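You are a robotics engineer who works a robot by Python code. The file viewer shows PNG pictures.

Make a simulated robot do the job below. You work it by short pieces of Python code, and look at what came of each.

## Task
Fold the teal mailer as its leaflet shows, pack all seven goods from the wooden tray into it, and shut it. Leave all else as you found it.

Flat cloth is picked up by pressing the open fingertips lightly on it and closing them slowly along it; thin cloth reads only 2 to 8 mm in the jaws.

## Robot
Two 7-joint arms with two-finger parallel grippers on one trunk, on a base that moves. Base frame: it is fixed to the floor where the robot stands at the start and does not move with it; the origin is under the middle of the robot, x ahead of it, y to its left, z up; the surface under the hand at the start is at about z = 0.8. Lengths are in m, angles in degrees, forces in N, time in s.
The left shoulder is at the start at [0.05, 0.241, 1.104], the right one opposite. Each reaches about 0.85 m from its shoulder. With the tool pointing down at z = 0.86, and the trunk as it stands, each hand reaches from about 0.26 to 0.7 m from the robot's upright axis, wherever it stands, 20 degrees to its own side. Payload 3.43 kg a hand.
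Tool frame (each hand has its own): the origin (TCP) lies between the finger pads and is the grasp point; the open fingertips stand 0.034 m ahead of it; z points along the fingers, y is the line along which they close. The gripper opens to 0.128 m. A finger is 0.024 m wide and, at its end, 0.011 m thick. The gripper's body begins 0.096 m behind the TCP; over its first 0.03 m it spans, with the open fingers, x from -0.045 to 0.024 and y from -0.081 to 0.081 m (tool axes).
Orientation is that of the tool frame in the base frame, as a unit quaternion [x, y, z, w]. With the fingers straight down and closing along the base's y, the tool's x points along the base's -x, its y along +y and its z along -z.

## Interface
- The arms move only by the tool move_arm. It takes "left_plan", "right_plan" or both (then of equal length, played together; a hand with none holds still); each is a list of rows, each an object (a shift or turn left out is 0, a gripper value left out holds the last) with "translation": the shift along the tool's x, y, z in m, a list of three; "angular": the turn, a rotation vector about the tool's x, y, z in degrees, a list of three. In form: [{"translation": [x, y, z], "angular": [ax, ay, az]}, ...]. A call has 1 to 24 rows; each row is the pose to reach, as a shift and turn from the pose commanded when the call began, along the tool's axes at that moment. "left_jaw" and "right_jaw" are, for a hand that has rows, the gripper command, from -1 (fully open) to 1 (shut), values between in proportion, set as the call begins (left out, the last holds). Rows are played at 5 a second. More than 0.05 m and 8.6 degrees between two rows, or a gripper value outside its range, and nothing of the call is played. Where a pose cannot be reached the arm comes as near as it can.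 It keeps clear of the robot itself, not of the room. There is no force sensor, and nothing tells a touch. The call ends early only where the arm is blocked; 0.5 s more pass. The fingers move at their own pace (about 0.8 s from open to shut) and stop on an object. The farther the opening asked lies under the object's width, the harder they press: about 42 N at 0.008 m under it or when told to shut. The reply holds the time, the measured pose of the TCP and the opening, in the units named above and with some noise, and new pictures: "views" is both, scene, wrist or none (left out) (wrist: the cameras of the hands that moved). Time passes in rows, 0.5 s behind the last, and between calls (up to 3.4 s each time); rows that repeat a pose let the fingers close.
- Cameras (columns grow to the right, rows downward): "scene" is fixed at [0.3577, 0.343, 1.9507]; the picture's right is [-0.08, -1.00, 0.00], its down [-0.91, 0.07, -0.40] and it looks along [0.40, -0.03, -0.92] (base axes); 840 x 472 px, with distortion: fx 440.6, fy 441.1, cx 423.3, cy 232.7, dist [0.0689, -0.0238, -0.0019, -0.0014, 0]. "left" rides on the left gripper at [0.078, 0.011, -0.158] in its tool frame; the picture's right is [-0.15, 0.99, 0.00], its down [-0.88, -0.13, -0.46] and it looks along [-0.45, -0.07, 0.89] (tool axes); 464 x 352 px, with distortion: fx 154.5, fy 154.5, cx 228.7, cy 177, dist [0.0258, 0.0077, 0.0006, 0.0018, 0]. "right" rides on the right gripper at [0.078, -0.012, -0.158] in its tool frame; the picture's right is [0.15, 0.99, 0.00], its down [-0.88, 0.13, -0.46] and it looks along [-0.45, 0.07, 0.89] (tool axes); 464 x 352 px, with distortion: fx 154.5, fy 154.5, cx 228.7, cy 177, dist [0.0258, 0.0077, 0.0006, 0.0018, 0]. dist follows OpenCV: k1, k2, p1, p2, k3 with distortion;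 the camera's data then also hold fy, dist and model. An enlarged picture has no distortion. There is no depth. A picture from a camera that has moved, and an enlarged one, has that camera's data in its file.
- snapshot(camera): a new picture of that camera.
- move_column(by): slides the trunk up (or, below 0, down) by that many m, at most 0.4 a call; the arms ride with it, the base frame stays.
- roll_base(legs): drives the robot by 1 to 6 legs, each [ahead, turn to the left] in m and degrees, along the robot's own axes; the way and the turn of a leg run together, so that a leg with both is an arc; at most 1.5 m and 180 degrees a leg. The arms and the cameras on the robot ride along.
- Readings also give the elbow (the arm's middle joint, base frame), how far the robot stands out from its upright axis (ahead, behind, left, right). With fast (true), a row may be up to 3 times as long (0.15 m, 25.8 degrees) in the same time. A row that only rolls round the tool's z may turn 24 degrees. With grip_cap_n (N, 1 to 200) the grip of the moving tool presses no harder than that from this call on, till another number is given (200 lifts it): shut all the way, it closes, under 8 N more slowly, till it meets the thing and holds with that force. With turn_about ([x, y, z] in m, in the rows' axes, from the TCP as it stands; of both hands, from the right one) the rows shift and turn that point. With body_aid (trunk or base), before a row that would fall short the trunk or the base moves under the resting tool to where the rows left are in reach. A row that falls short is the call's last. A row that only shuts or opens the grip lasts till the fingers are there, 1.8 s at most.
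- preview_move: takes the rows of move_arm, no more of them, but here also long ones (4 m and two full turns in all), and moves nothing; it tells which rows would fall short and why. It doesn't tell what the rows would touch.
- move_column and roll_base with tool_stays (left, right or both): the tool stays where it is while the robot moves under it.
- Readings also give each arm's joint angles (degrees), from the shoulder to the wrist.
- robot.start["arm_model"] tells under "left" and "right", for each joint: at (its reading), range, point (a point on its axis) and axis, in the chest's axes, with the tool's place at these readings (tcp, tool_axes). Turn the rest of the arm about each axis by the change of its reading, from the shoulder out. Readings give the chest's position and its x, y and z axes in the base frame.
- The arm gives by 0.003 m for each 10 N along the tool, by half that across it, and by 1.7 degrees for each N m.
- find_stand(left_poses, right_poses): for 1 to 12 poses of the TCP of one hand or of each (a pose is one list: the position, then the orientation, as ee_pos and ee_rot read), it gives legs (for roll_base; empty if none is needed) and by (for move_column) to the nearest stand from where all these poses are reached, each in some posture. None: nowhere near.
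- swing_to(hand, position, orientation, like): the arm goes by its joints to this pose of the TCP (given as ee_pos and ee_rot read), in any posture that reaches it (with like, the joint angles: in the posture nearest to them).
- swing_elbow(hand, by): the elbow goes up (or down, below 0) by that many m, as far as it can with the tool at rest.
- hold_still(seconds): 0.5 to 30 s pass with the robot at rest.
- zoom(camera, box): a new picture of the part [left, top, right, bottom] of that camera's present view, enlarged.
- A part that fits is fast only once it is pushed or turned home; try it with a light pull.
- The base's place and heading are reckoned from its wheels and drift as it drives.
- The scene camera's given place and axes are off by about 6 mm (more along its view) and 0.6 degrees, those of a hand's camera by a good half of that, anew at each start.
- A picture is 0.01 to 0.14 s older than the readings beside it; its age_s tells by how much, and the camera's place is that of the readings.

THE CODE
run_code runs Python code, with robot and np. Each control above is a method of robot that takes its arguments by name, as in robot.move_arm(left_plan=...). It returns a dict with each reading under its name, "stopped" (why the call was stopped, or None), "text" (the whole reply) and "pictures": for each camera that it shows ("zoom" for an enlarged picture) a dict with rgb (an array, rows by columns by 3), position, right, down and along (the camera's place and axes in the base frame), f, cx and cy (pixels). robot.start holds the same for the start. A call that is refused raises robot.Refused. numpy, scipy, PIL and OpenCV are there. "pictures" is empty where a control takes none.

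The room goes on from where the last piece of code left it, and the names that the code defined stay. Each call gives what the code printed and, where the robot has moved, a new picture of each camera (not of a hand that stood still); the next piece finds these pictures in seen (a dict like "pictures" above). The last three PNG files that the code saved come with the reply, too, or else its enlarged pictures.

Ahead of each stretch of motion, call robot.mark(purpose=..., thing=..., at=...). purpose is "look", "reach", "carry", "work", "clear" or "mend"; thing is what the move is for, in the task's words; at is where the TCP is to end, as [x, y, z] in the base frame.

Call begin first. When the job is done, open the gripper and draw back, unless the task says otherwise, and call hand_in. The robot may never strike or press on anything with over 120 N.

Request:
begin()

```text
The code runs in /workdir/runs/start0.
time_s: 0.0
left_ee_pos: [0.4447, 0.4352, 0.9728]
left_ee_rot: [0.0, 1.0, 0.0, 0.0]
left_grip_width: 0.1279
left_joint angles: [-31.5, 121.0, 28.5, 92.1, 116.0, -82.7, 16.3]
left_elbow: [0.1532, 0.5043, 1.2369]
right_ee_pos: [0.3719, -0.0343, 0.9631]
right_ee_rot: [0.001, 1.0, 0.0, 0.0]
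right_grip_width: 0.1279
right_joint angles: [105.7, 20.6, -89.3, 107.2, -74.1, 91.6, -93.0]
right_elbow: [0.3361, -0.3296, 1.1832]
trunk travel left (down, up): [-0.275, 0.126]
robot x, y, heading: [0.0021, -0.0042, 0.0]
stands out: [0.49, 0.28, 0.57, 0.383]
chest position: [-0.0003, -0.0002, 1.1046]
chest axes: [[1.0, 0.0, 0.0], [0.0, 1.0, 0.0], [0.0, 0.0, 1.0]]
at 0 s; pictures: scene, right, left
```

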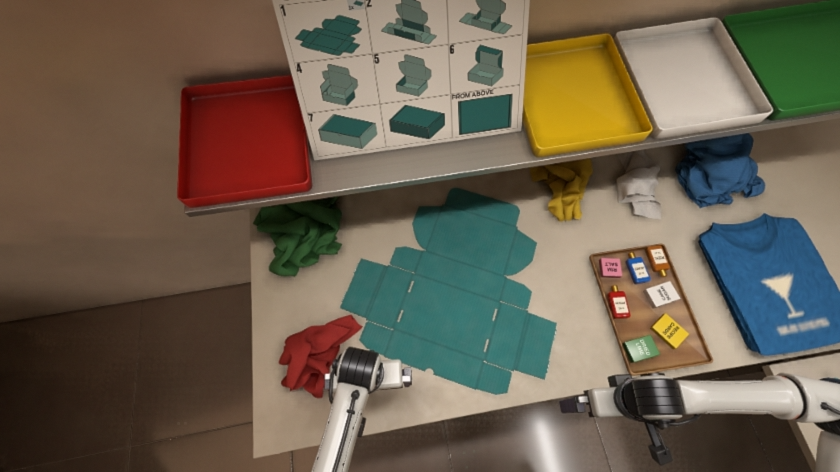

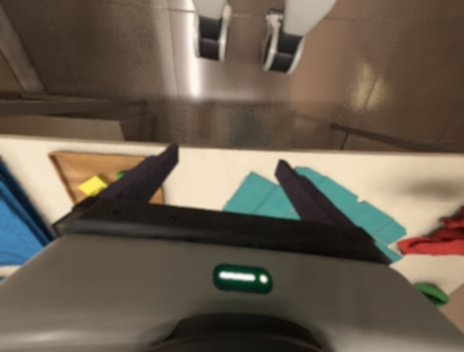

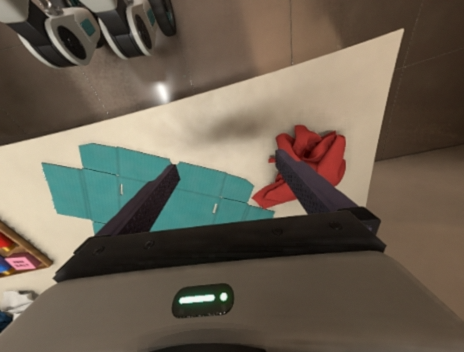

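```python
import numpy as np
from PIL import Image
print(robot.start.keys())
for k,v in robot.start.items():
    if k not in ('pictures','text'): print(k, v)
for c,p in robot.start['pictures'].items():
    print(c,{k:v for k,v in p.items() if k!='rgb'})
z=robot.zoom(camera='scene', box=[270,0,540,165])
print({k:v for k,v in z['pictures']['zoom'].items() if k!='rgb'}, z['pictures']['zoom']['rgb'].shape)
z=robot.zoom(camera='scene', box=[330,175,570,405])
z=robot.zoom(camera='scene', box=[575,230,730,385])
```

```text
dict_keys(['stopped', 'text', 'time_s', 'left_ee_pos', 'left_ee_rot', 'left_grip_width', 'left_joint angles', 'left_elbow', 'right_ee_pos', 'right_ee_rot', 'right_grip_width', 'right_joint angles', 'right_elbow', 'trunk travel left (down, up)', 'robot x, y, heading', 'stands out', 'chest position', 'chest axes', 'pictures', 'arm_model'])
stopped None
time_s 0.0
left_ee_pos [0.4447, 0.4352, 0.9728]
left_ee_rot [0.0, 1.0, 0.0, 0.0]
left_grip_width 0.1279
left_joint angles [-31.5, 121.0, 28.5, 92.1, 116.0, -82.7, 16.3]
left_elbow [0.1532, 0.5043, 1.2369]
right_ee_pos [0.3719, -0.0343, 0.9631]
right_ee_rot [0.001, 1.0, 0.0, 0.0]
right_grip_width 0.1279
right_joint angles [105.7, 20.6, -89.3, 107.2, -74.1, 91.6, -93.0]
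right_elbow [0.3361, -0.3296, 1.1832]
trunk travel left (down, up) [-0.275, 0.126]
robot x, y, heading [0.0021, -0.0042, 0.0]
stands out [0.49, 0.28, 0.57, 0.383]
chest position [-0.0003, -0.0002, 1.1046]
chest axes [[1.0, 0.0, 0.0], [0.0, 1.0, 0.0], [0.0, 0.0, 1.0]]
arm_model {'left': {'at': [-31.51, 121.01, 28.53, 92.15, 115.98, -82.72, 16.3], 'range': [[-66.0, 170.0], [-23.0, 147.0], [-147.0, 147.0], [2.0, 144.0], [-164.0, 164.0], [-115.0, 115.0], [-172.0, 172.0]], 'point': [[0.05, 0.1768, 0.0], [0.05, 0.2412, 0.0], [0.075, 0.3209, 0.0408], [0.1527, 0.5019, 0.134], [0.2503, 0.4922, 0.1305], [0.4445, 0.4355, 0.1047], [0.4445, 0.4355, 0.0497]], 'axis': [[0.0, -1.0, 0.0], [0.8525, 0.0, -0.5227], [-0.2693, -0.8571, -0.4392], [0.0137, 0.4526, -0.8916], [-0.9522, 0.278, 0.1265], [-0.2803, -0.9599, -0.0003], [-0.0003, -0.0002, 1.0]], 'slides': [False, False, False, False, False, False, False], 'tcp': [0.4446, 0.4355, -0.1313], 'tool_axes': [[-1.0, -0.0004, -0.0003], [-0.0004, 1.0, 0.0002], [0.0003, 0.0002, -1.0]]}, 'right': {'at': [105.7, 20.57, -89.29, 107.18, -74.12, 91.57, -93.02], 'range': [[-66.0, 170.0], [-23.0, 147.0], [-147.0, 147.0], [2.0, 144.0], [-164.0, 164.0], [-115.0, 115.0], [-172.0, 172.0]], 'point': [[0.05, -0.1767, 0.0], [0.05, -0.2411, 0.0], [0.1338, -0.2738, 0.0236], [0.3361, -0.3313, 0.0807], [0.3605, -0.2367, 0.0888], [0.3714, -0.0331, 0.0944], [0.3714, -0.0331, 0.0394]], 'axis': [[0.0, -1.0, 0.0], [0.2706, 0.0, -0.9627], [0.9013, -0.3513, 0.2534], [-0.2748, -0.0117, 0.9614], [0.0537, 0.9982, 0.0275], [-0.9986, 0.0537, -0.0003], [0.0003, 0.0001, -1.0]], 'slides': [False, False, False, False, False, False, False], 'tcp': [0.3715, -0.033, -0.1416], 'tool_axes': [[-1.0, 0.0011, -0.0003], [0.0011, 1.0, 0.0001], [0.0003, 0.0001, -1.0]]}}
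scene {'position': array([0.3577, 0.343 , 1.9507]), 'right': array([-0.0794, -0.9968,  0.    ]), 'down': array([-0.9137,  0.0728, -0.3999]), 'along': array([ 0.3986, -0.0318, -0.9166]), 'f': 440.6, 'cx': 423.3, 'cy': 232.7, 'fy': 441.1, 'dist': array([ 0.0689, -0.0238, -0.0019, -0.0014,  0.    ]), 'model': 'radial', 'age_s': 0.088}
right {'position': array([ 0.2939, -0.0467,  1.1214]), 'right': array([-0.1453,  0.9894,  0.0012]), 'down': array([0.8807, 0.1288, 0.4557]), 'along': array([ 0.4507,  0.0673, -0.8901]), 'f': 154.5, 'cx': 228.7, 'cy': 177.0, 'fy': 154.5, 'dist': array([0.0258, 0.0077, 0.0006, 0.0018, 0.    ]), 'model': 'radial', 'age_s': 0.077}
left {'position': array([0.3674, 0.4476, 1.1316]), 'right': array([0.1447, 0.9895, 0.    ]), 'down': array([ 0.88  , -0.1288,  0.4572]), 'along': array([ 0.4523, -0.0661, -0.8894]), 'f': 154.5, 'cx': 228.7, 'cy': 177.0, 'fy': 154.5, 'dist': array([0.0258, 0.0077, 0.0006, 0.0018, 0.    ]), 'model': 'radial', 'age_s': 0.092}
{'position': array([0.3577, 0.343 , 1.9507]), 'right': array([-0.0794, -0.9968,  0.    ]), 'down': array([-0.9137,  0.0728, -0.3999]), 'along': array([ 0.3986, -0.0318, -0.9166]), 'f': 1297.8, 'cx': 472.2, 'cy': 671.1, 'age_s': 0.088} (475, 840, 3)
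at 0 s; pictures: 002_zoom.png, 003_zoom.png, 004_zoom.png
```

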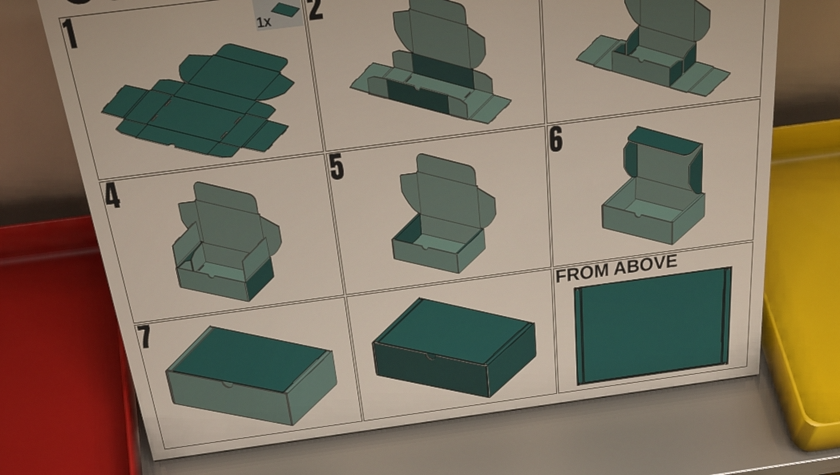

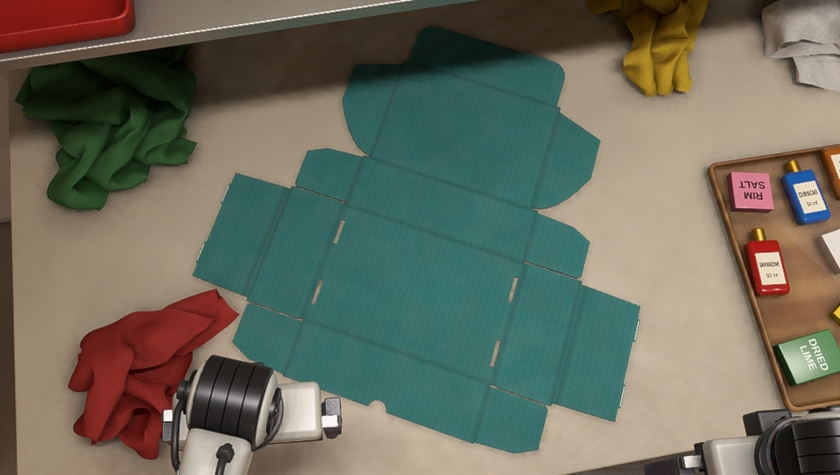

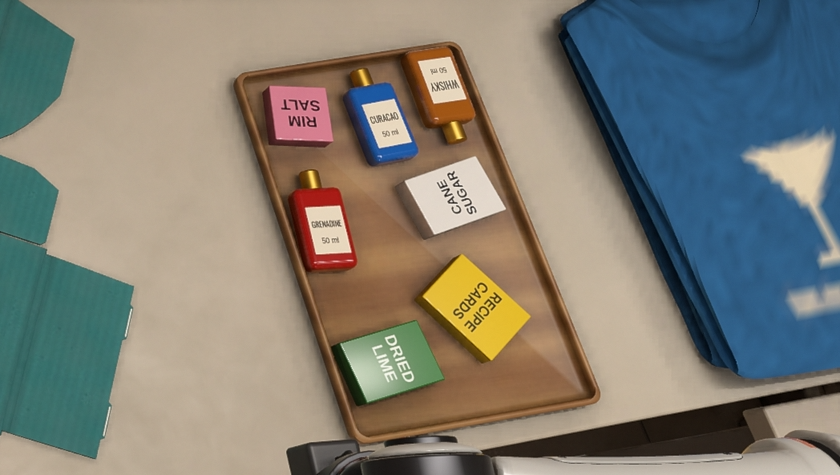

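```python
z=robot.zoom(camera='scene', box=[280,0,420,79])
z=robot.zoom(camera='scene', box=[380,0,520,79])
z=robot.zoom(camera='scene', box=[300,45,440,124])
```

```text
at 0 s; pictures: 005_zoom.png, 006_zoom.png, 007_zoom.png
```

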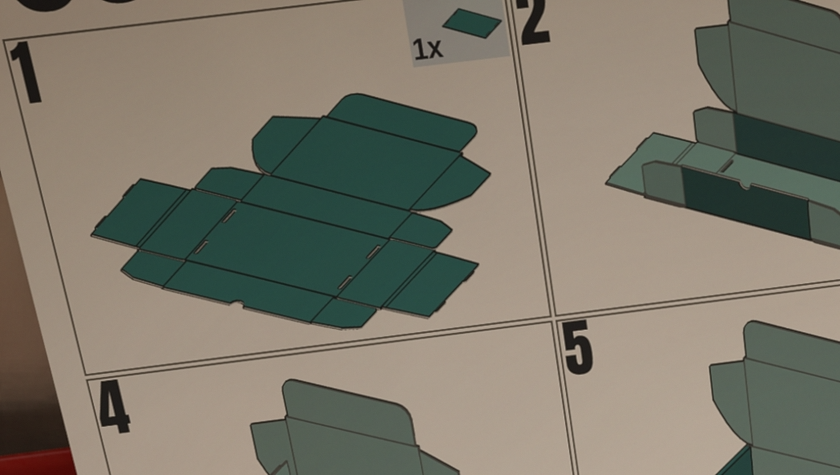

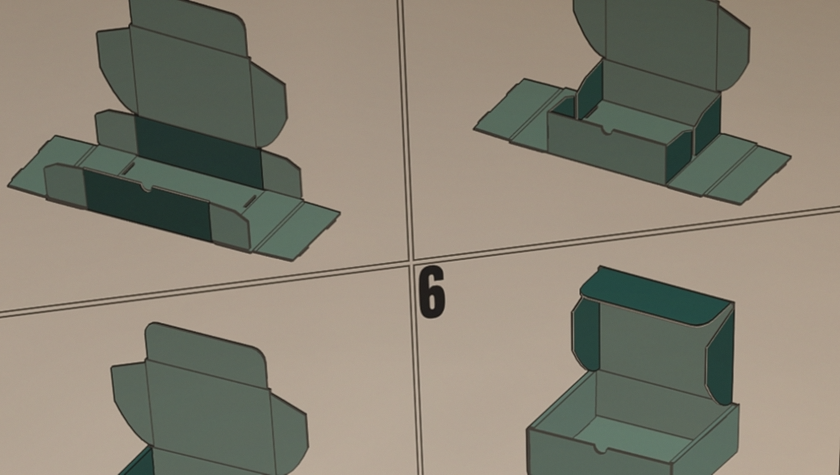

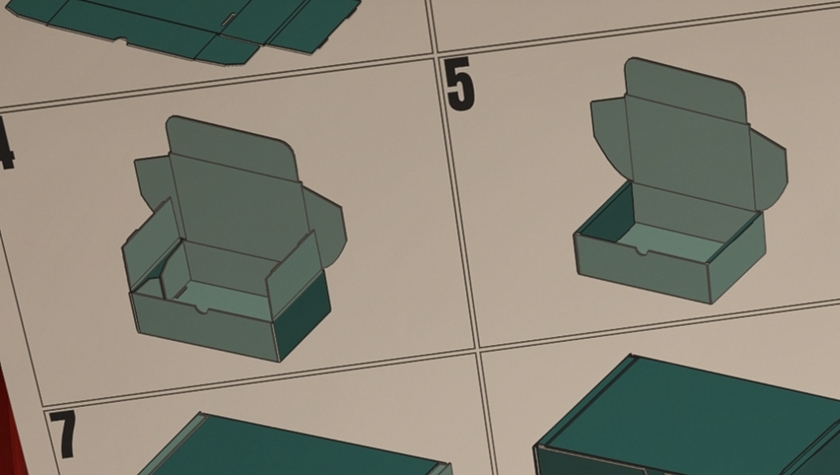

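```python
z=robot.zoom(camera='scene', box=[390,35,530,114])
z=robot.zoom(camera='scene', box=[305,85,445,164])
z=robot.zoom(camera='scene', box=[390,75,530,154])
```

```text
at 0 s; pictures: 008_zoom.png, 009_zoom.png, 010_zoom.png
```

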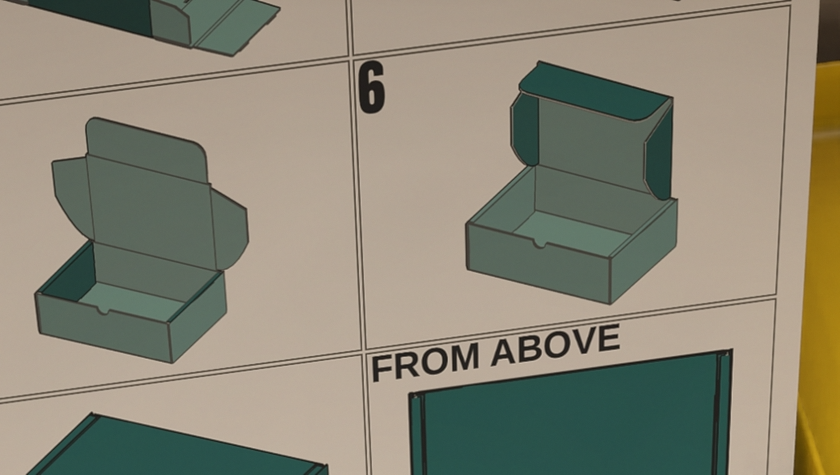

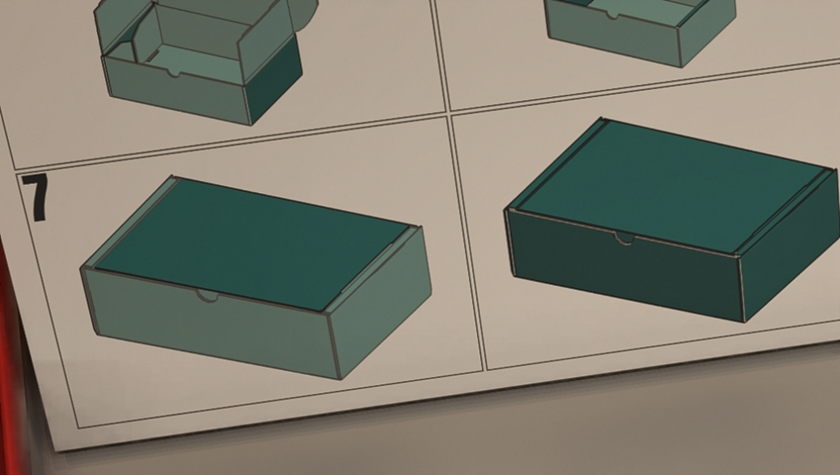

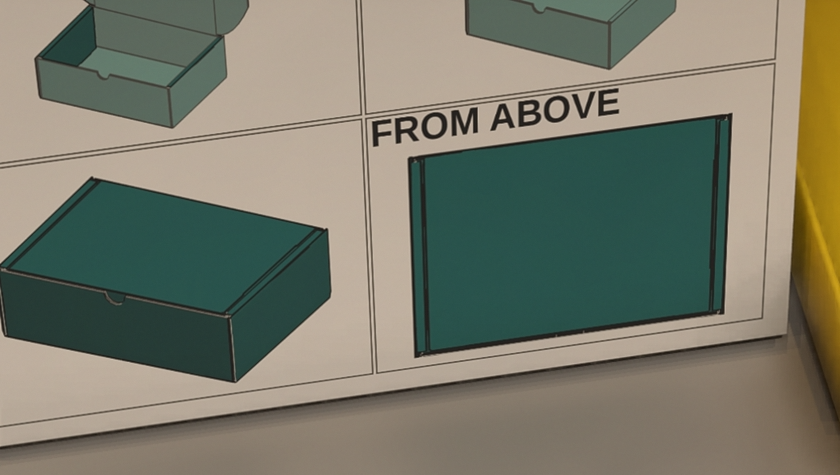

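```python
import cv2
Z={}
def zm(cam,box,name=None):
    z=robot.zoom(camera=cam, box=box)['pictures']['zoom']
    if name: Z[name]=z
    return z
a=zm('scene',[335,240,475,319],'a')
b=zm('scene',[430,275,570,354],'b')
c=zm('scene',[420,325,560,404],'c')
for k in 'abc': print({kk:v for kk,v in Z[k].items() if kk in('f','cx','cy')})
```

```text
{'f': 2649.8, 'cx': 529.0, 'cy': -43.5}
{'f': 2657.7, 'cx': -40.3, 'cy': -253.8}
{'f': 2660.5, 'cx': 19.8, 'cy': -552.4}
at 0 s; pictures: 011_zoom.png, 012_zoom.png, 013_zoom.png
```

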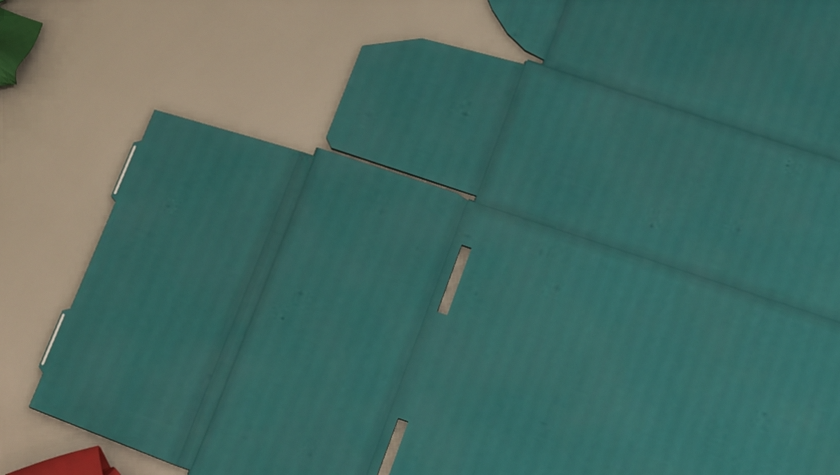

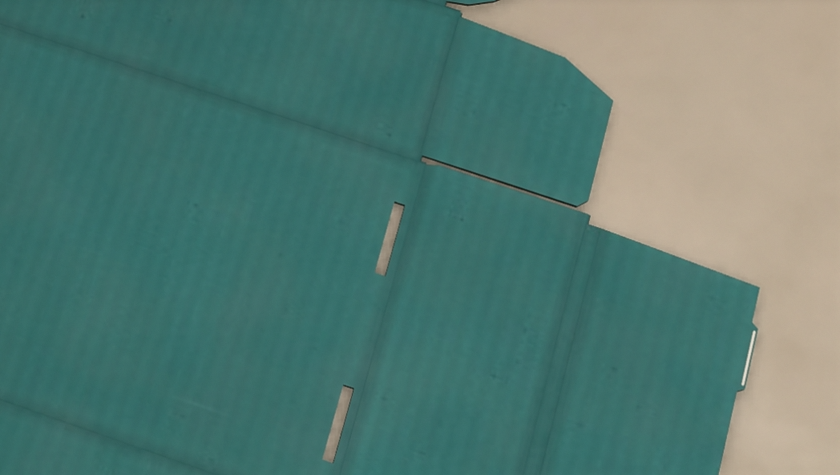

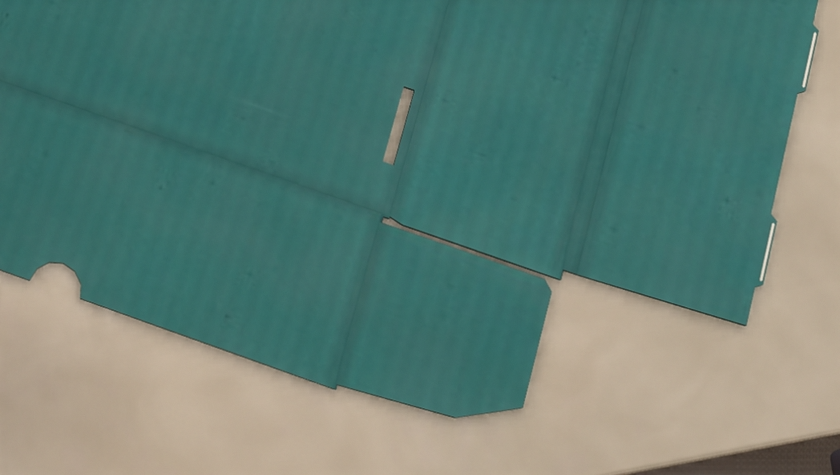

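```python
d=zm('scene',[405,182,545,261],'d')
e=zm('scene',[405,230,545,309],'e')
f=zm('scene',[335,305,475,384],'f')
for k in 'def': print({kk:v for kk,v in Z[k].items() if kk in('f','cx','cy')})
```

```text
{'f': 2652.3, 'cx': 110.2, 'cy': 304.3}
{'f': 2652.3, 'cx': 110.2, 'cy': 16.3}
{'f': 2652.9, 'cx': 529.1, 'cy': -431.7}
at 0 s; pictures: 014_zoom.png, 015_zoom.png, 016_zoom.png
```

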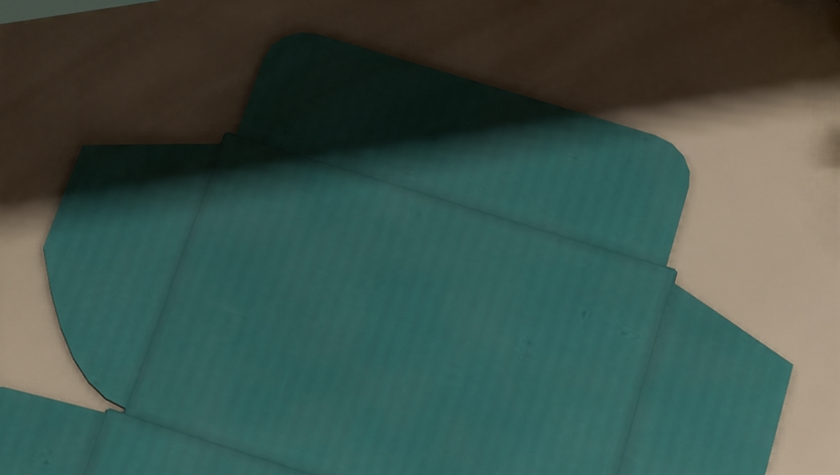

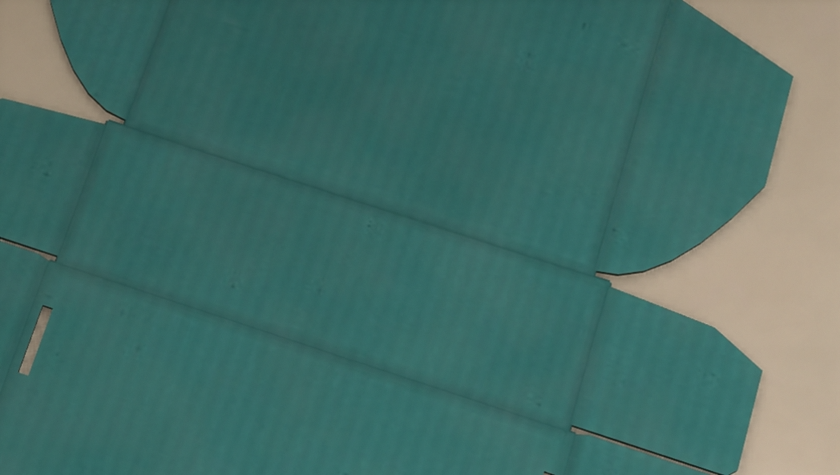

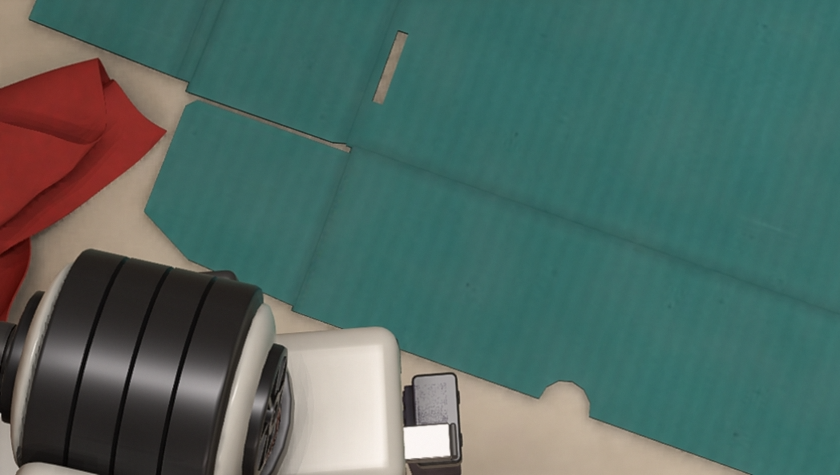

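```python
np.set_printoptions(precision=4,suppress=True,linewidth=160)
from scipy.spatial.transform import Rotation as Rot
def camK(p):
    K=np.array([[p['f'],0,p['cx']],[0,p.get('fy',p['f']),p['cy']],[0,0,1.]])
    d=np.array(p['dist']) if 'dist' in p else np.zeros(5)
    return K,d
def ray(p,uv):
    K,d=camK(p)
    n=cv2.undistortPoints(np.array([[uv]],float),K,d)[0,0]
    v=n[0]*np.array(p['right'])+n[1]*np.array(p['down'])+np.array(p['along'])
    return np.array(p['position'],float),v/np.linalg.norm(v)
def onz(p,uv,z):
    o,v=ray(p,uv); return o+v*(z-o[2])/v[2]
def proj(p,X):
    X=np.atleast_2d(X)-np.array(p['position'])
    C=np.stack([X@np.array(p['right']),X@np.array(p['down']),X@np.array(p['along'])],1)
    K,d=camK(p)
    return cv2.projectPoints(C,np.zeros(3),np.zeros(3),K,d)[0][:,0]
def tri(*obs):
    A=np.zeros((3,3));b=np.zeros(3);rs=[]
    for p,uv in obs:
        o,v=ray(p,uv);M=np.eye(3)-np.outer(v,v);A+=M;b+=M@o;rs.append((o,M))
    X=np.linalg.solve(A,b)
    return X,[float(np.linalg.norm(M@(X-o))) for o,M in rs]
pts={
'Linner_back':('a',(155,110)),'Linner_front':('a',(29,407)),'Louter_top_back':('a',(317,148)),'Linner_hinge_back':('a',(301,152)),
'base_BL':('a',(474,200)),'back_top_L':('a',(526,61)),'lid_hinge_L':('a',(545,63)),
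'earBL_1':('a',(421,38)),'earBL_2':('a',(362,46)),'earBL_3':('a',(327,140)),'earBL_4':('a',(332,149)),
'slotLB_1':('a',(462,246)),'slotLB_2':('a',(471,248)),'slotLB_3':('a',(447,315)),'slotLB_4':('a',(438,312)),
'tabLB1':('a',(134,143)),'tabLB2':('a',(111,196)),'tabLF1':('a',(63,310)),'tabLF2':('a',(39,366)),
'base_BR':('b',(422,160)),'back_top_R':('b',(462,12)),'Router_top_back':('b',(590,215)),'Rinner_hinge_back':('b',(604,229)),'Rinner_back':('b',(760,288)),
'earBR_1':('b',(566,57)),'earBR_2':('b',(613,101)),'earBR_3':('b',(588,201)),
'slotRB_1':('b',(395,202)),'slotRB_2':('b',(405,205)),'slotRB_3':('b',(385,276)),'slotRB_4':('b',(375,273)),
'base_FR':('c',(384,217)),'Rside_hinge_F':('c',(392,217)),'front_top_R':('c',(335,389)),'Router_top_front':('c',(561,279)),'Rinner_hinge_front':('c',(579,275)),'Rinner_front':('c',(746,325)),
'earFR_1':('c',(456,417)),'earFR_2':('c',(523,407)),'earFR_3':('c',(551,291)),
'notch1':('c',(30,280)),'notch2':('c',(80,299)),'notch3':('c',(56,262)),
'slotRF_1':('c',(404,87)),'slotRF_2':('c',(414,90)),'slotRF_3':('c',(393,165)),'slotRF_4':('c',(383,162)),
'lid_FL':('d',(224,132)),'lid_FR':('d',(677,270)),'tuck_L':('d',(240,135)),'tuck_R':('d',(667,266)),'tuck_tipL':('d',(308,32)),'tuck_tipR':('d',(655,137)),'tuck_sideR':('d',(689,175)),
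'dustL1':('d',(81,146)),'dustL2':('d',(44,248)),'dustR0':('d',(675,284)),'dustR1':('d',(793,365)),
'dustR2':('e',(766,186)),'dustR3':('e',(672,259)),'dustR4':('e',(618,274)),'lid_hinge_R':('e',(596,274)),
'base_FL':('f',(351,147)),'front_top_L':('f',(291,311)),'Louter_top_front':('f',(186,91)),'earFL_2':('f',(145,211)),'earFL_3':('f',(187,105)),
}
W={k:onz(Z[c],uv,0.803) for k,(c,uv) in pts.items()}
ex=(W['base_BR']+W['base_FR']-W['base_BL']-W['base_FL']);ex/=np.linalg.norm(ex)
ey=np.cross([0,0,1],ex)
O=(W['base_BR']+W['base_FR']+W['base_BL']+W['base_FL'])/4
print(O,ex,ey,np.degrees(np.arctan2(ey[1],ey[0])))
for k,v in W.items(): print(k.ljust(20),v[:2], np.round(np.array([(v-O)@ex,(v-O)@ey])*1000,1))
g=zm('left',[20,120,180,240],'g')
h=zm('left',[160,130,320,250],'h')
i=zm('right',[210,140,420,270],'i')
```

```text
[0.6168 0.2585 0.803 ] [-0.3988 -0.9171  0.    ] [ 0.9171 -0.3988  0.    ] -23.500908178777333
Linner_back          [0.7935 0.4811] [-274.6   73.3]
Linner_front         [0.6587 0.5396] [-274.5  -73.6]
Louter_top_back      [0.7691 0.4076] [-197.5   80.2]
Linner_hinge_back    [0.7677 0.415 ] [-203.7   76. ]
base_BL              [0.7385 0.3377] [-121.1   80. ]
back_top_L           [0.8041 0.3088] [-120.8  151.7]
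lid_hinge_L          [0.8024 0.3001] [-112.1  153.7]
earBL_1              [0.8195 0.3567] [-170.8  146.7]
earBL_2              [0.8176 0.3843] [-195.5  134. ]
earBL_3              [0.7726 0.4028] [-194.5   85.3]
earBL_4              [0.7681 0.4008] [-190.8   82. ]
slotLB_1             [0.7172 0.3446] [-119.    57.7]
slotLB_2             [0.7159 0.3406] [-114.9   58.2]
slotLB_3             [0.6857 0.3535] [-114.6   25.3]
slotLB_4             [0.6874 0.3574] [-118.9   25.3]
tabLB1               [0.7782 0.4911] [-277.7   55.3]
tabLB2               [0.7535 0.502 ] [-277.8   28.2]
tabLF1               [0.7016 0.5243] [-277.6  -28.2]
tabLF2               [0.6769 0.5351] [-277.6  -55.2]
base_BR              [0.6421 0.1157] [120.9  80.1]
back_top_R           [0.7083 0.0876] [120.3 152.1]
Router_top_back      [0.6119 0.0461] [196.8  80.2]
Rinner_hinge_back    [0.6052 0.0411] [204.   76.1]
Rinner_back          [ 0.5744 -0.0216] [273.8  72.8]
earBR_1              [0.6837 0.0443] [169.7 146.8]
earBR_2              [0.6619 0.027 ] [194.4 133.7]
earBR_3              [0.6181 0.0459] [194.5  86. ]
slotRB_1             [0.6244 0.1303] [114.6  58.1]
slotRB_2             [0.6227 0.1261] [119.1  58.2]
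slotRB_3             [0.5924 0.1393] [119.   25.2]
slotRB_4             [0.594  0.1435] [114.6  25. ]
base_FR              [0.495  0.1793] [121.2 -80.1]
Rside_hinge_F        [0.4947 0.176 ] [124.3 -79. ]
front_top_R          [0.4292 0.2084] [ 120.8 -152.1]
Router_top_front     [0.4645 0.1096] [197.3 -80.3]
Rinner_hinge_front   [0.4655 0.1019] [204.  -76.3]
Rinner_front         [0.4405 0.0366] [273.8 -73.2]
earFR_1              [0.4146 0.1607] [ 170.3 -146.4]
earFR_2              [0.4162 0.133 ] [ 195.1 -133.9]
earFR_3              [0.4601 0.1145] [194.6 -86.3]
notch1               [0.4816 0.3288] [ -10.6 -152.1]
notch2               [0.4724 0.3089] [  11.4 -152.5]
notch3               [0.4879 0.3175] [  -2.7 -141.8]
slotRF_1             [0.5476 0.1637] [114.6 -25.7]
slotRF_2             [0.546  0.1596] [119.  -25.5]
slotRF_3             [0.5158 0.1727] [119.  -58.4]
slotRF_4             [0.5173 0.1767] [114.6 -58.6]
lid_FL               [0.9435 0.2408] [-114.   306.6]
lid_FR               [0.8531 0.0335] [112.1 306.5]
tuck_L               [0.9412 0.2332] [-106.2  307.6]
tuck_R               [0.8556 0.0379] [107.1 306.9]
tuck_tipL            [0.9954 0.1941] [-91.9 372.9]
tuck_tipR            [0.9241 0.0325] [ 84.7 372. ]
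tuck_sideR           [0.9025 0.0195] [105.3 357.3]
dustL1               [0.9414 0.3106] [-177.2  276.9]
dustL2               [0.8885 0.3323] [-176.   219.7]
dustR0               [0.846  0.0357] [112.9 299.1]
dustR1               [ 0.8006 -0.0125] [175.2 276.6]
dustR2               [0.7481 0.0097] [175.8 219.6]
dustR3               [0.7167 0.0585] [143.6 171.4]
dustR4               [0.7116 0.0841] [122.2 156.5]
lid_hinge_R          [0.7124 0.094 ] [112.8 153.3]
base_FL              [0.5916 0.4013] [-120.9  -80. ]
front_top_L          [0.525  0.4301] [-120.7 -152.6]
Louter_top_front     [0.6216 0.4715] [-197.2  -80.6]
earFL_2              [0.5714 0.4904] [-194.6 -134.1]
earFL_3              [0.6154 0.4713] [-194.6  -86.1]
at 0 s; pictures: 017_zoom.png, 018_zoom.png, 019_zoom.png
```

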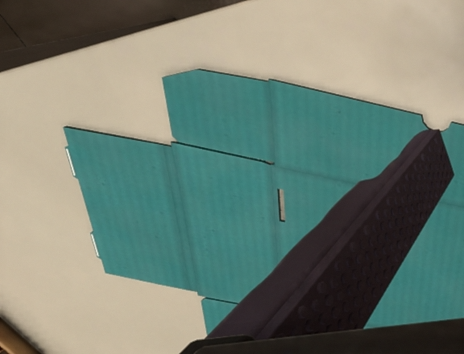

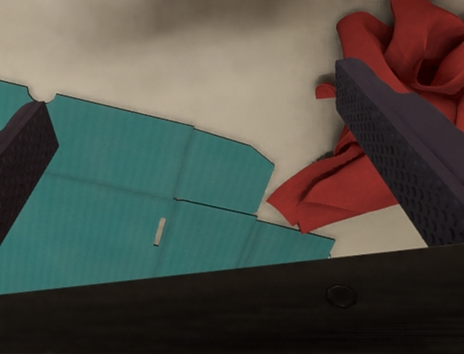

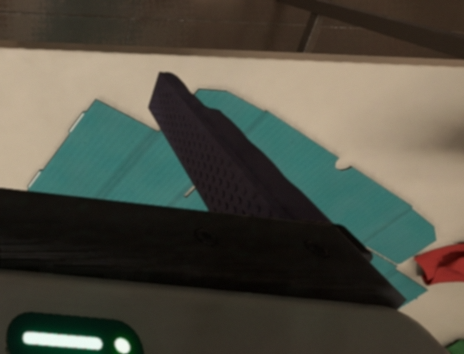

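```python
og={'Rinner_front':(64,127),'earFR_2':(163,77),'earFR_1':(200,69),'front_top_R':(270,79),'base_FR':(273,164),'Rinner_back':(105,273)}
oh={'front_top_L':(193,125),'base_FL':(175,199),'earFL_2':(274,165),'Linner_front':(335,238)}
oi={'Rinner_front':(96,99),'front_top_R':(268,110),'front_top_L':(412,205),'Linner_front':(427,290)}
for nm,o in (('g',og),('h',oh),('i',oi)):
    for k,uv in o.items():
        c,u=pts[k]
        X,r=tri((Z[c],u),(Z[nm],uv))
        print(nm,k,X,np.round(r,4),onz(Z[nm],uv,0.803)-W[k])
for k in oi:
    for nm,o in (('g',og),('h',oh)):
        if k in o: print(k,tri((Z['i'],oi[k]),(Z[nm],o[k])))
S=robot.start['pictures']['scene']
for n,uv in {'tableFL':(254,458),'tableF2':(560,400),'tableF3':(840,350),'tableL2':(251,215)}.items(): print(n,onz(S,uv,0.8))
z=zm('scene',[170,100,450,258],'s1')
z=zm('scene',[540,360,720,461],'s2')
z=zm('scene',[300,330,440,409],'s3')
```

```text
g Rinner_front [0.438  0.0401 0.8166] [0.0014 0.0014] [-0.0008 -0.0143 -0.    ]
g earFR_2 [0.4138 0.1357 0.8184] [0.0017 0.0017] [-0.002  -0.0129 -0.    ]
g earFR_1 [0.4123 0.1628 0.8169] [0.0016 0.0016] [-0.0019 -0.0107 -0.    ]
g front_top_R [0.426  0.21   0.8198] [0.0021 0.0021] [-0.0022 -0.0116 -0.    ]
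g base_FR [0.4902 0.1804 0.818 ] [0.0032 0.0032] [-0.0021 -0.0127 -0.    ]
g Rinner_back [ 0.5701 -0.0186  0.8148] [0.0021 0.0021] [ 0.0012 -0.015  -0.    ]
h front_top_L [0.5218 0.4247 0.8065] [0.0057 0.0057] [-0.0045 -0.0107 -0.    ]
h base_FL [0.5891 0.3972 0.8063] [0.0043 0.0043] [-0.0025 -0.0084 -0.    ]
h earFL_2 [0.5724 0.4866 0.7955] [0.0047 0.0047] [-0.0043 -0.0092 -0.    ]
h Linner_front [0.6617 0.5376 0.793 ] [0.0038 0.0038] [-0.0057 -0.0084 -0.    ]
i Rinner_front [0.4419 0.0309 0.7812] [0.0002 0.0002] [-0.0082 -0.0106  0.    ]
i front_top_R [0.4275 0.2076 0.7888] [0.0027 0.0027] [-0.0098 -0.0109 -0.    ]
i front_top_L [0.5238 0.4323 0.7893] [0.0034 0.0034] [-0.014  -0.0168 -0.    ]
i Linner_front [0.6592 0.5429 0.7912] [0.0029 0.0029] [-0.0155 -0.0173 -0.    ]
Rinner_front (array([0.4358, 0.0257, 0.8039]), [0.003616218826103231, 0.0036162188261032596])
front_top_R (array([0.4233, 0.1979, 0.8028]), [0.00368740920108197, 0.0036874092010816847])
front_top_L (array([0.5178, 0.4197, 0.7998]), [0.003880785613665235, 0.003880785613665417])
Linner_front (array([0.6518, 0.5319, 0.7995]), [0.0032741494083214162, 0.003274149408321595])
tableFL [0.3281 0.7332 0.8   ]
tableF2 [0.3918 0.0083 0.8   ]
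tableF3 [ 0.4603 -0.697   0.8   ]
tableL2 [0.952  0.7909 0.8   ]
at 0 s; pictures: 020_zoom.png, 021_zoom.png, 022_zoom.png
```

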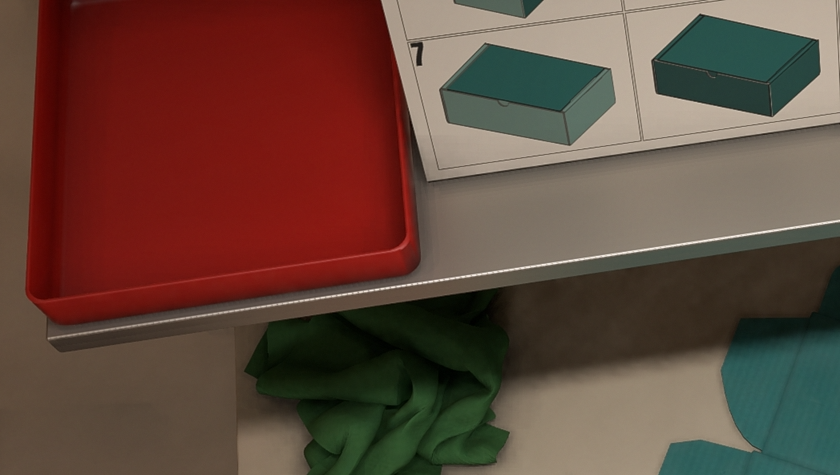

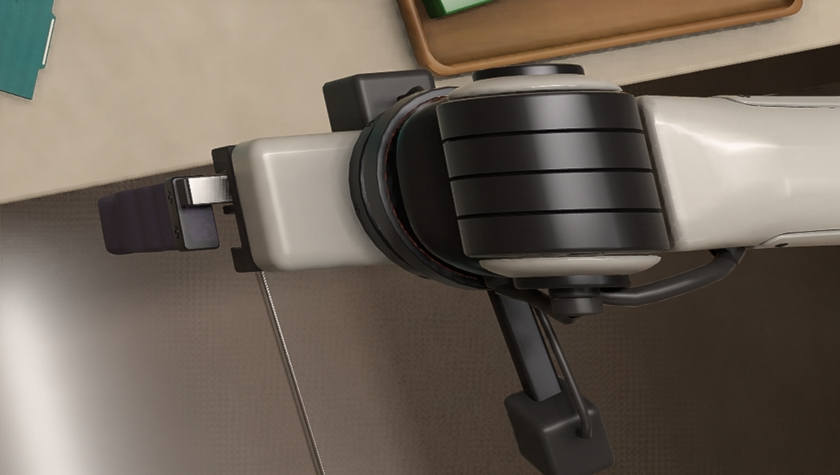

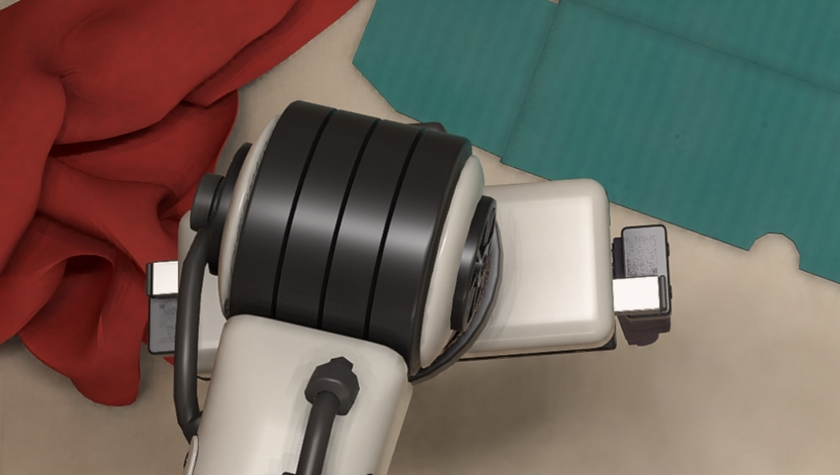

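```python
Rr=robot.start['pictures']['right'];Ll=robot.start['pictures']['left']
for uv in [(212,58),(282,72)]: print('wheel',onz(Rr,uv,0.05))
for uv in [(75,68),(135,58),(165,40)]: print('wheelL',onz(Ll,uv,0.05))
z1=zm('left',[120,150,200,210],'fl1')
z2=zm('left',[262,135,342,195],'fl2')
z3=zm('right',[0,0,464,200],'under')
z4=zm('left',[0,0,240,150],'under2')
def up(p,s=2): 
    return cv2.resize(p['rgb'],None,fx=s,fy=s,interpolation=cv2.INTER_CUBIC)
def gam(im,g=0.55): return (255*(im/255.)**g).astype(np.uint8)
Image.fromarray(np.hstack([gam(z1['rgb']),gam(z2['rgb'])])).save('f.png')
Image.fromarray(np.hstack([gam(z3['rgb'],.7),gam(z4['rgb'],.7)])).save('g.png')
for n,uv in {'trayFL':(630,376),'trayBL':(588,256),'trayBR':(664,242),'trayFR':(713,363),'redtip':(363,326),'red2':(351,315),'red3':(328,365),'red4':(320,397),'green':(341,250),'green2':(290,276),'yellow':(560,220)}.items(): print(n,onz(S,uv,0.81))
```

```text
wheel [ 0.1193 -0.1651  0.05  ]
wheel [0.1261 0.2366 0.05  ]
wheelL [ 0.1144 -0.3855  0.05  ]
wheelL [ 0.1095 -0.0397  0.05  ]
wheelL [0.0591 0.1498 0.05  ]
trayFL [ 0.4336 -0.1689  0.81  ]
trayBL [ 0.7482 -0.141   0.81  ]
trayBR [ 0.7725 -0.3554  0.81  ]
trayFR [ 0.4501 -0.376   0.81  ]
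redtip [0.6048 0.479  0.81  ]
red2 [0.6359 0.5094 0.81  ]
red3 [0.5159 0.5672 0.81  ]
red4 [0.4437 0.5851 0.81  ]
green [0.8197 0.5347 0.81  ]
green2 [0.7554 0.6708 0.81  ]
yellow [ 0.8619 -0.0874  0.81  ]
at 0 s; pictures: f.png, g.png
```

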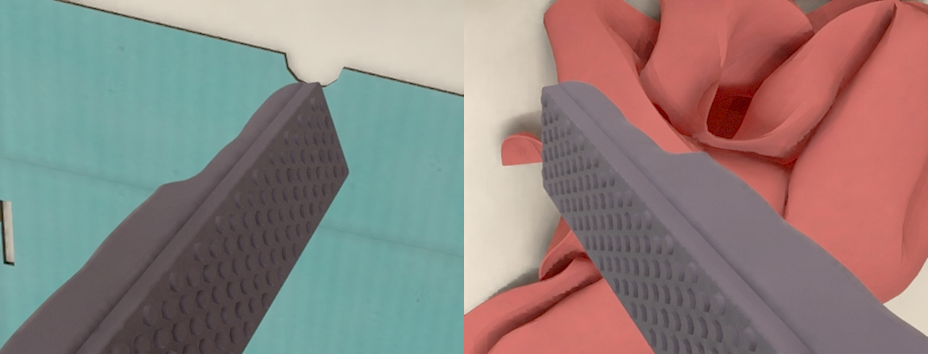

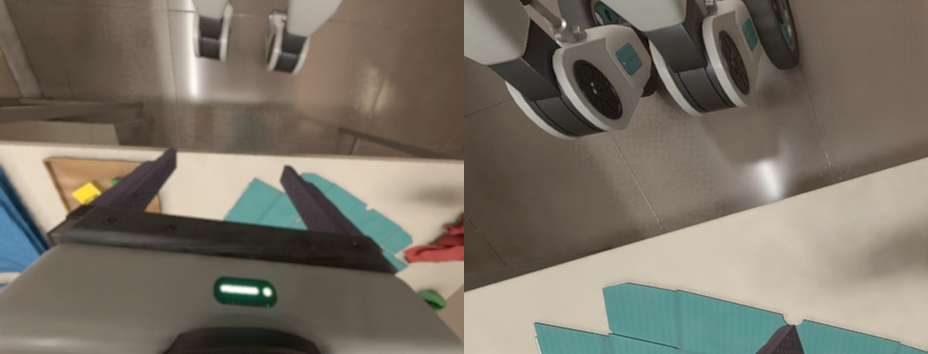

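```python
def pose_of(r,h): return np.array(r[h+'_ee_pos'],float),Rot.from_quat(r[h+'_ee_rot']).as_matrix()
pL,RL=pose_of(robot.start,'left')
def totool(p,uv,pt,Rt,axis,val):
    o,v=ray(p,uv);o=Rt.T@(o-pt);v=Rt.T@v
    return (o+v*(val-o[axis])/v[axis])*1000
for uv in [(319,83),(305,82),(292,88),(270,107),(240,138),(200,172),(185,183),(160,186),(110,240),(50,300),(0,345),(105,353)]:
    print(uv,totool(Z['fl1'],uv,pL,RL,0,0.012))
print('pad',totool(Z['fl1'],(319,83),pL,RL,1,-0.064),totool(Z['fl1'],(349,172),pL,RL,1,-0.064),totool(Z['fl1'],(245,353),pL,RL,1,-0.064),totool(Z['fl1'],(105,353),pL,RL,1,-0.064))
for uv in [(543,87),(560,83),(578,81),(592,86),(630,120),(665,152),(703,152),(780,215),(927,330),(815,353)]:
    print(uv,totool(Z['fl2'],(uv[0]-464,uv[1]),pL,RL,0,0.012))
print('pad',totool(Z['fl2'],(543-464,87),pL,RL,1,0.064),totool(Z['fl2'],(542-464,185),pL,RL,1,0.064))
print(RL.T@(Ll['position']-pL), RL.T@Ll['right'],RL.T@Ll['down'],RL.T@Ll['along'])
pR,RR=pose_of(robot.start,'right')
print(RR.T@(Rr['position']-pR), RR.T@Rr['right'],RR.T@Rr['down'],RR.T@Rr['along'])
print(tri((Rr,(212,58)),(Ll,(75,68))),tri((Rr,(282,72)),(Ll,(135,58))))
z=zm('scene',[585,238,685,295],'t1')
z=zm('scene',[595,275,700,334],'t2')
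z=zm('scene',[605,310,715,372],'t3')
```

```text
(319, 83) [ 12.     -66.5915  25.8795]
(305, 82) [ 12.     -70.4063  27.7992]
(292, 88) [ 12.     -72.4466  25.0743]
(270, 107) [ 12.     -73.8337  15.2792]
(240, 138) [ 12.     -74.4936   0.5948]
(200, 172) [ 12.     -76.6479 -12.9437]
(185, 183) [ 12.     -77.72   -16.8272]
(160, 186) [ 12.     -82.448  -16.6926]
(110, 240) [ 12.     -82.1128 -34.768 ]
(50, 300) [ 12.     -82.5834 -50.9077]
(0, 345) [ 12.     -83.6926 -60.9315]
(105, 353) [ 12.     -66.1476 -65.7168]
pad [ 14.1423 -64.      19.8207] [ -7.6725 -64.      20.2474] [ -8.3    -64.     -41.4892] [ 13.7854 -64.     -68.2618]
(543, 87) [12.     60.9467 26.9478]
(560, 83) [12.     64.7544 27.9655]
(578, 81) [12.     68.3981 27.651 ]
(592, 86) [12.     69.9784 23.4153]
(630, 120) [12.     70.3463  2.2882]
(665, 152) [ 12.      70.5198 -14.0208]
(703, 152) [ 12.      75.9648 -16.0504]
(780, 215) [ 12.      76.4294 -40.8646]
(927, 330) [ 12.      77.6153 -71.6183]
(815, 353) [ 12.      64.4718 -73.3922]
pad [ 7.893  64.     38.6303] [-16.7897  64.      40.3504]
[ 0.0773  0.0124 -0.1588] [-0.1447  0.9895  0.    ] [-0.88   -0.1288 -0.4572] [-0.4523 -0.0661  0.8894]
[ 0.078  -0.0126 -0.1583] [ 0.1473  0.9891 -0.0012] [-0.8804  0.1306 -0.4557] [-0.4506  0.0682  0.8901]
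(array([ 0.1829, -0.1291,  0.383 ]), [0.009231856394637163, 0.009231856394637188]) (array([0.1937, 0.1337, 0.4345]), [0.0073560389999041, 0.00735603899990411])
at 0 s; pictures: 027_zoom.png, 028_zoom.png, 029_zoom.png
```

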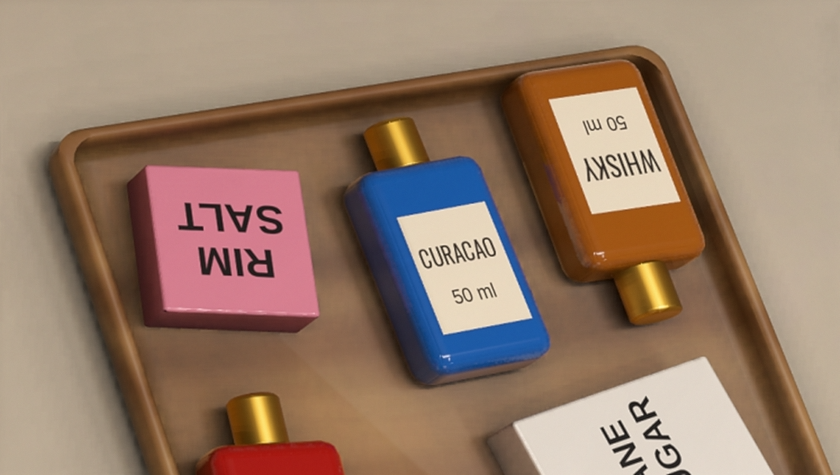

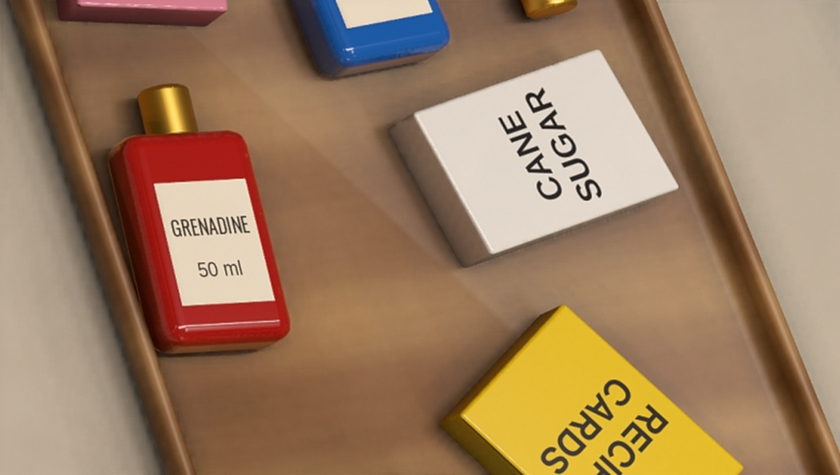

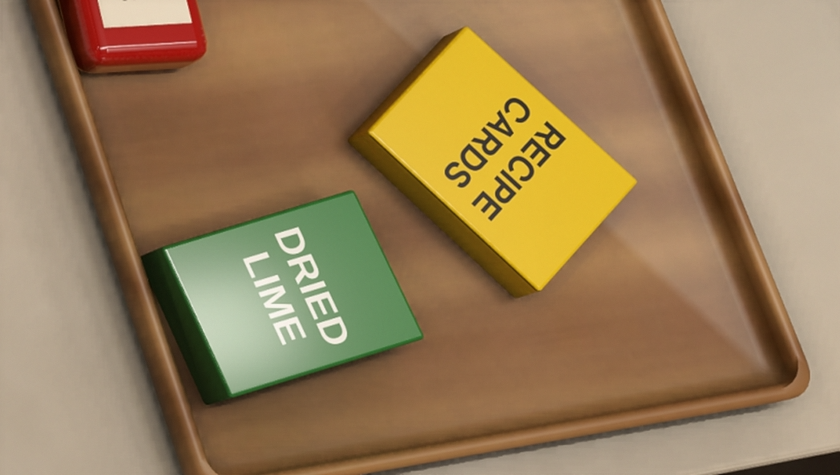

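```python
def height(p,top,bot,zb):
    B=onz(p,bot,zb);best=None
    for z in np.arange(zb,zb+0.08,0.0005):
        d=np.linalg.norm(onz(p,top,z)[:2]-B[:2])
        if best is None or d<best[0]: best=(d,z-zb)
    return best
zb=0.806
G0={'salt':('t1',[(146,166),(298,171),(319,316),(163,311)],[((146,166),(128,183)),((163,311),(145,326)),((319,316),(298,332))]),
'sugar':('t2',[(414,113),(598,50),(679,187),(491,253)],[((414,113),(391,128)),((491,253),(464,266))]),
'cards':('t3',[(368,131),(465,27),(637,182),(539,291)],[((368,131),(349,140)),((539,291),(517,297))]),
'lime':('t3',[(166,248),(353,191),(424,338),(231,397)],[((166,248),(141,257)),((231,397),(206,404))])}
for k,(c,q,hs) in G0.items():
    H=[height(Z[c],t,b,zb) for t,b in hs];h=np.mean([x[1] for x in H])
    P=np.array([onz(Z[c],u,zb+h) for u in q])
    print(k,np.round(H,4).tolist(),P.mean(0),[round(np.linalg.norm(P[i]-P[(i+1)%4])*1000,1) for i in range(4)],np.degrees(np.arctan2(*(P[1]-P[0])[[1,0]])))
for k,c,q in [('cur','t1',[(366,178),(474,156),(552,350),(438,374),(392,120)]),('whi','t1',[(520,74),(634,57),(708,250),(592,268),(660,318)]),('gre','t2',[(124,138),(242,130),(293,334),(170,342),(166,86)])]:
    P=np.array([onz(Z[c],u,zb+0.022) for u in q]);print(k,P[:4].mean(0),[round(np.linalg.norm(P[i]-P[(i+1)%4])*1000,1) for i in range(4)],np.linalg.norm(P[4]-P[:4].mean(0)))
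lib='''
import numpy as np
from scipy.spatial.transform import Rotation as Rot
def fk(am,q,full=False):
    R=np.eye(3);t=np.zeros(3);Ps=[];As=[]
    for i in range(7):
        p=R@np.array(am['point'][i])+t;a=R@np.array(am['axis'][i]);a=a/np.linalg.norm(a)
        Ps.append(p);As.append(a)
        Q=Rot.from_rotvec(a*np.radians(q[i]-am['at'][i])).as_matrix()
        R=Q@R;t=Q@(t-p)+p
    P=R@np.array(am['tcp'])+t;T=R@np.array(am['tool_axes']).T
    return (P,T,np.array(Ps),np.array(As)) if full else (P,T)
def ik(am,P,T,q0,it=60,center=0.02):
    q=np.array(q0,float);lo,hi=np.array(am['range']).T;mid=(lo+hi)/2;sp=(hi-lo)/2
    for k in range(it):
        p,t,Ps,As=fk(am,q,True)
        e=np.r_[P-p,0.25*Rot.from_matrix(T@t.T).as_rotvec()]
        J=np.vstack([np.cross(As,p-Ps).T,0.25*As.T])
        Ji=J.T@np.linalg.inv(J@J.T+1e-4*np.eye(6))
        g=-((q-mid)/sp)**5*(center*10 if k<it-8 else 0)
        dq=Ji@e+(np.eye(7)-Ji@J)@g
        dq*=min(1,0.3/(np.abs(dq).max()+1e-9))
        q=np.clip(q+np.degrees(dq),lo+2,hi-2)
    p,t=fk(am,q)
    return q,np.linalg.norm(P-p),np.degrees(Rot.from_matrix(T@t.T).magnitude())
'''
open('kin.py','w').write(lib);exec(lib)
AM=robot.start['arm_model']
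print(fk(AM['right'],robot.start['right_joint angles']))
```

```text
salt [[0.0001, 0.016], [0.0001, 0.0155], [0.0001, 0.0165]] [ 0.7086 -0.1904  0.822 ] [np.float64(49.0), np.float64(49.2), np.float64(49.5), np.float64(49.3)] -96.57123920406409
sugar [[0.0002, 0.017], [0.0003, 0.018]] [ 0.626  -0.3023  0.8235] [np.float64(68.3), np.float64(48.9), np.float64(68.9), np.float64(49.0)] -76.25477502733467
cards [[0.0002, 0.014], [0.0003, 0.014]] [ 0.5328 -0.2939  0.82  ] [np.float64(53.1), np.float64(69.2), np.float64(53.7), np.float64(69.1)] -53.24948725217068
lime [[0.0004, 0.0195], [0.0002, 0.0185]] [ 0.4942 -0.2103  0.825 ] [np.float64(67.5), np.float64(49.1), np.float64(68.5), np.float64(48.8)] -78.64888000238955
cur [ 0.6934 -0.2574  0.828 ] [np.float64(37.0), np.float64(66.4), np.float64(38.3), np.float64(66.5)] 0.050327640804416124
whi [ 0.7235 -0.3171  0.828 ] [np.float64(38.9), np.float64(67.2), np.float64(38.8), np.float64(67.2)] 0.05309247544051301
gre [ 0.6061 -0.1832  0.828 ] [np.float64(38.9), np.float64(66.9), np.float64(39.5), np.float64(66.8)] 0.04974566302847501
(array([ 0.3714, -0.0333, -0.1417]), array([[-1.    ,  0.0017, -0.0001],
       [ 0.0017,  1.    , -0.0005],
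       [ 0.0001, -0.0005, -1.    ]]))
at 0 s; pictures: none, as the robot has not moved
```

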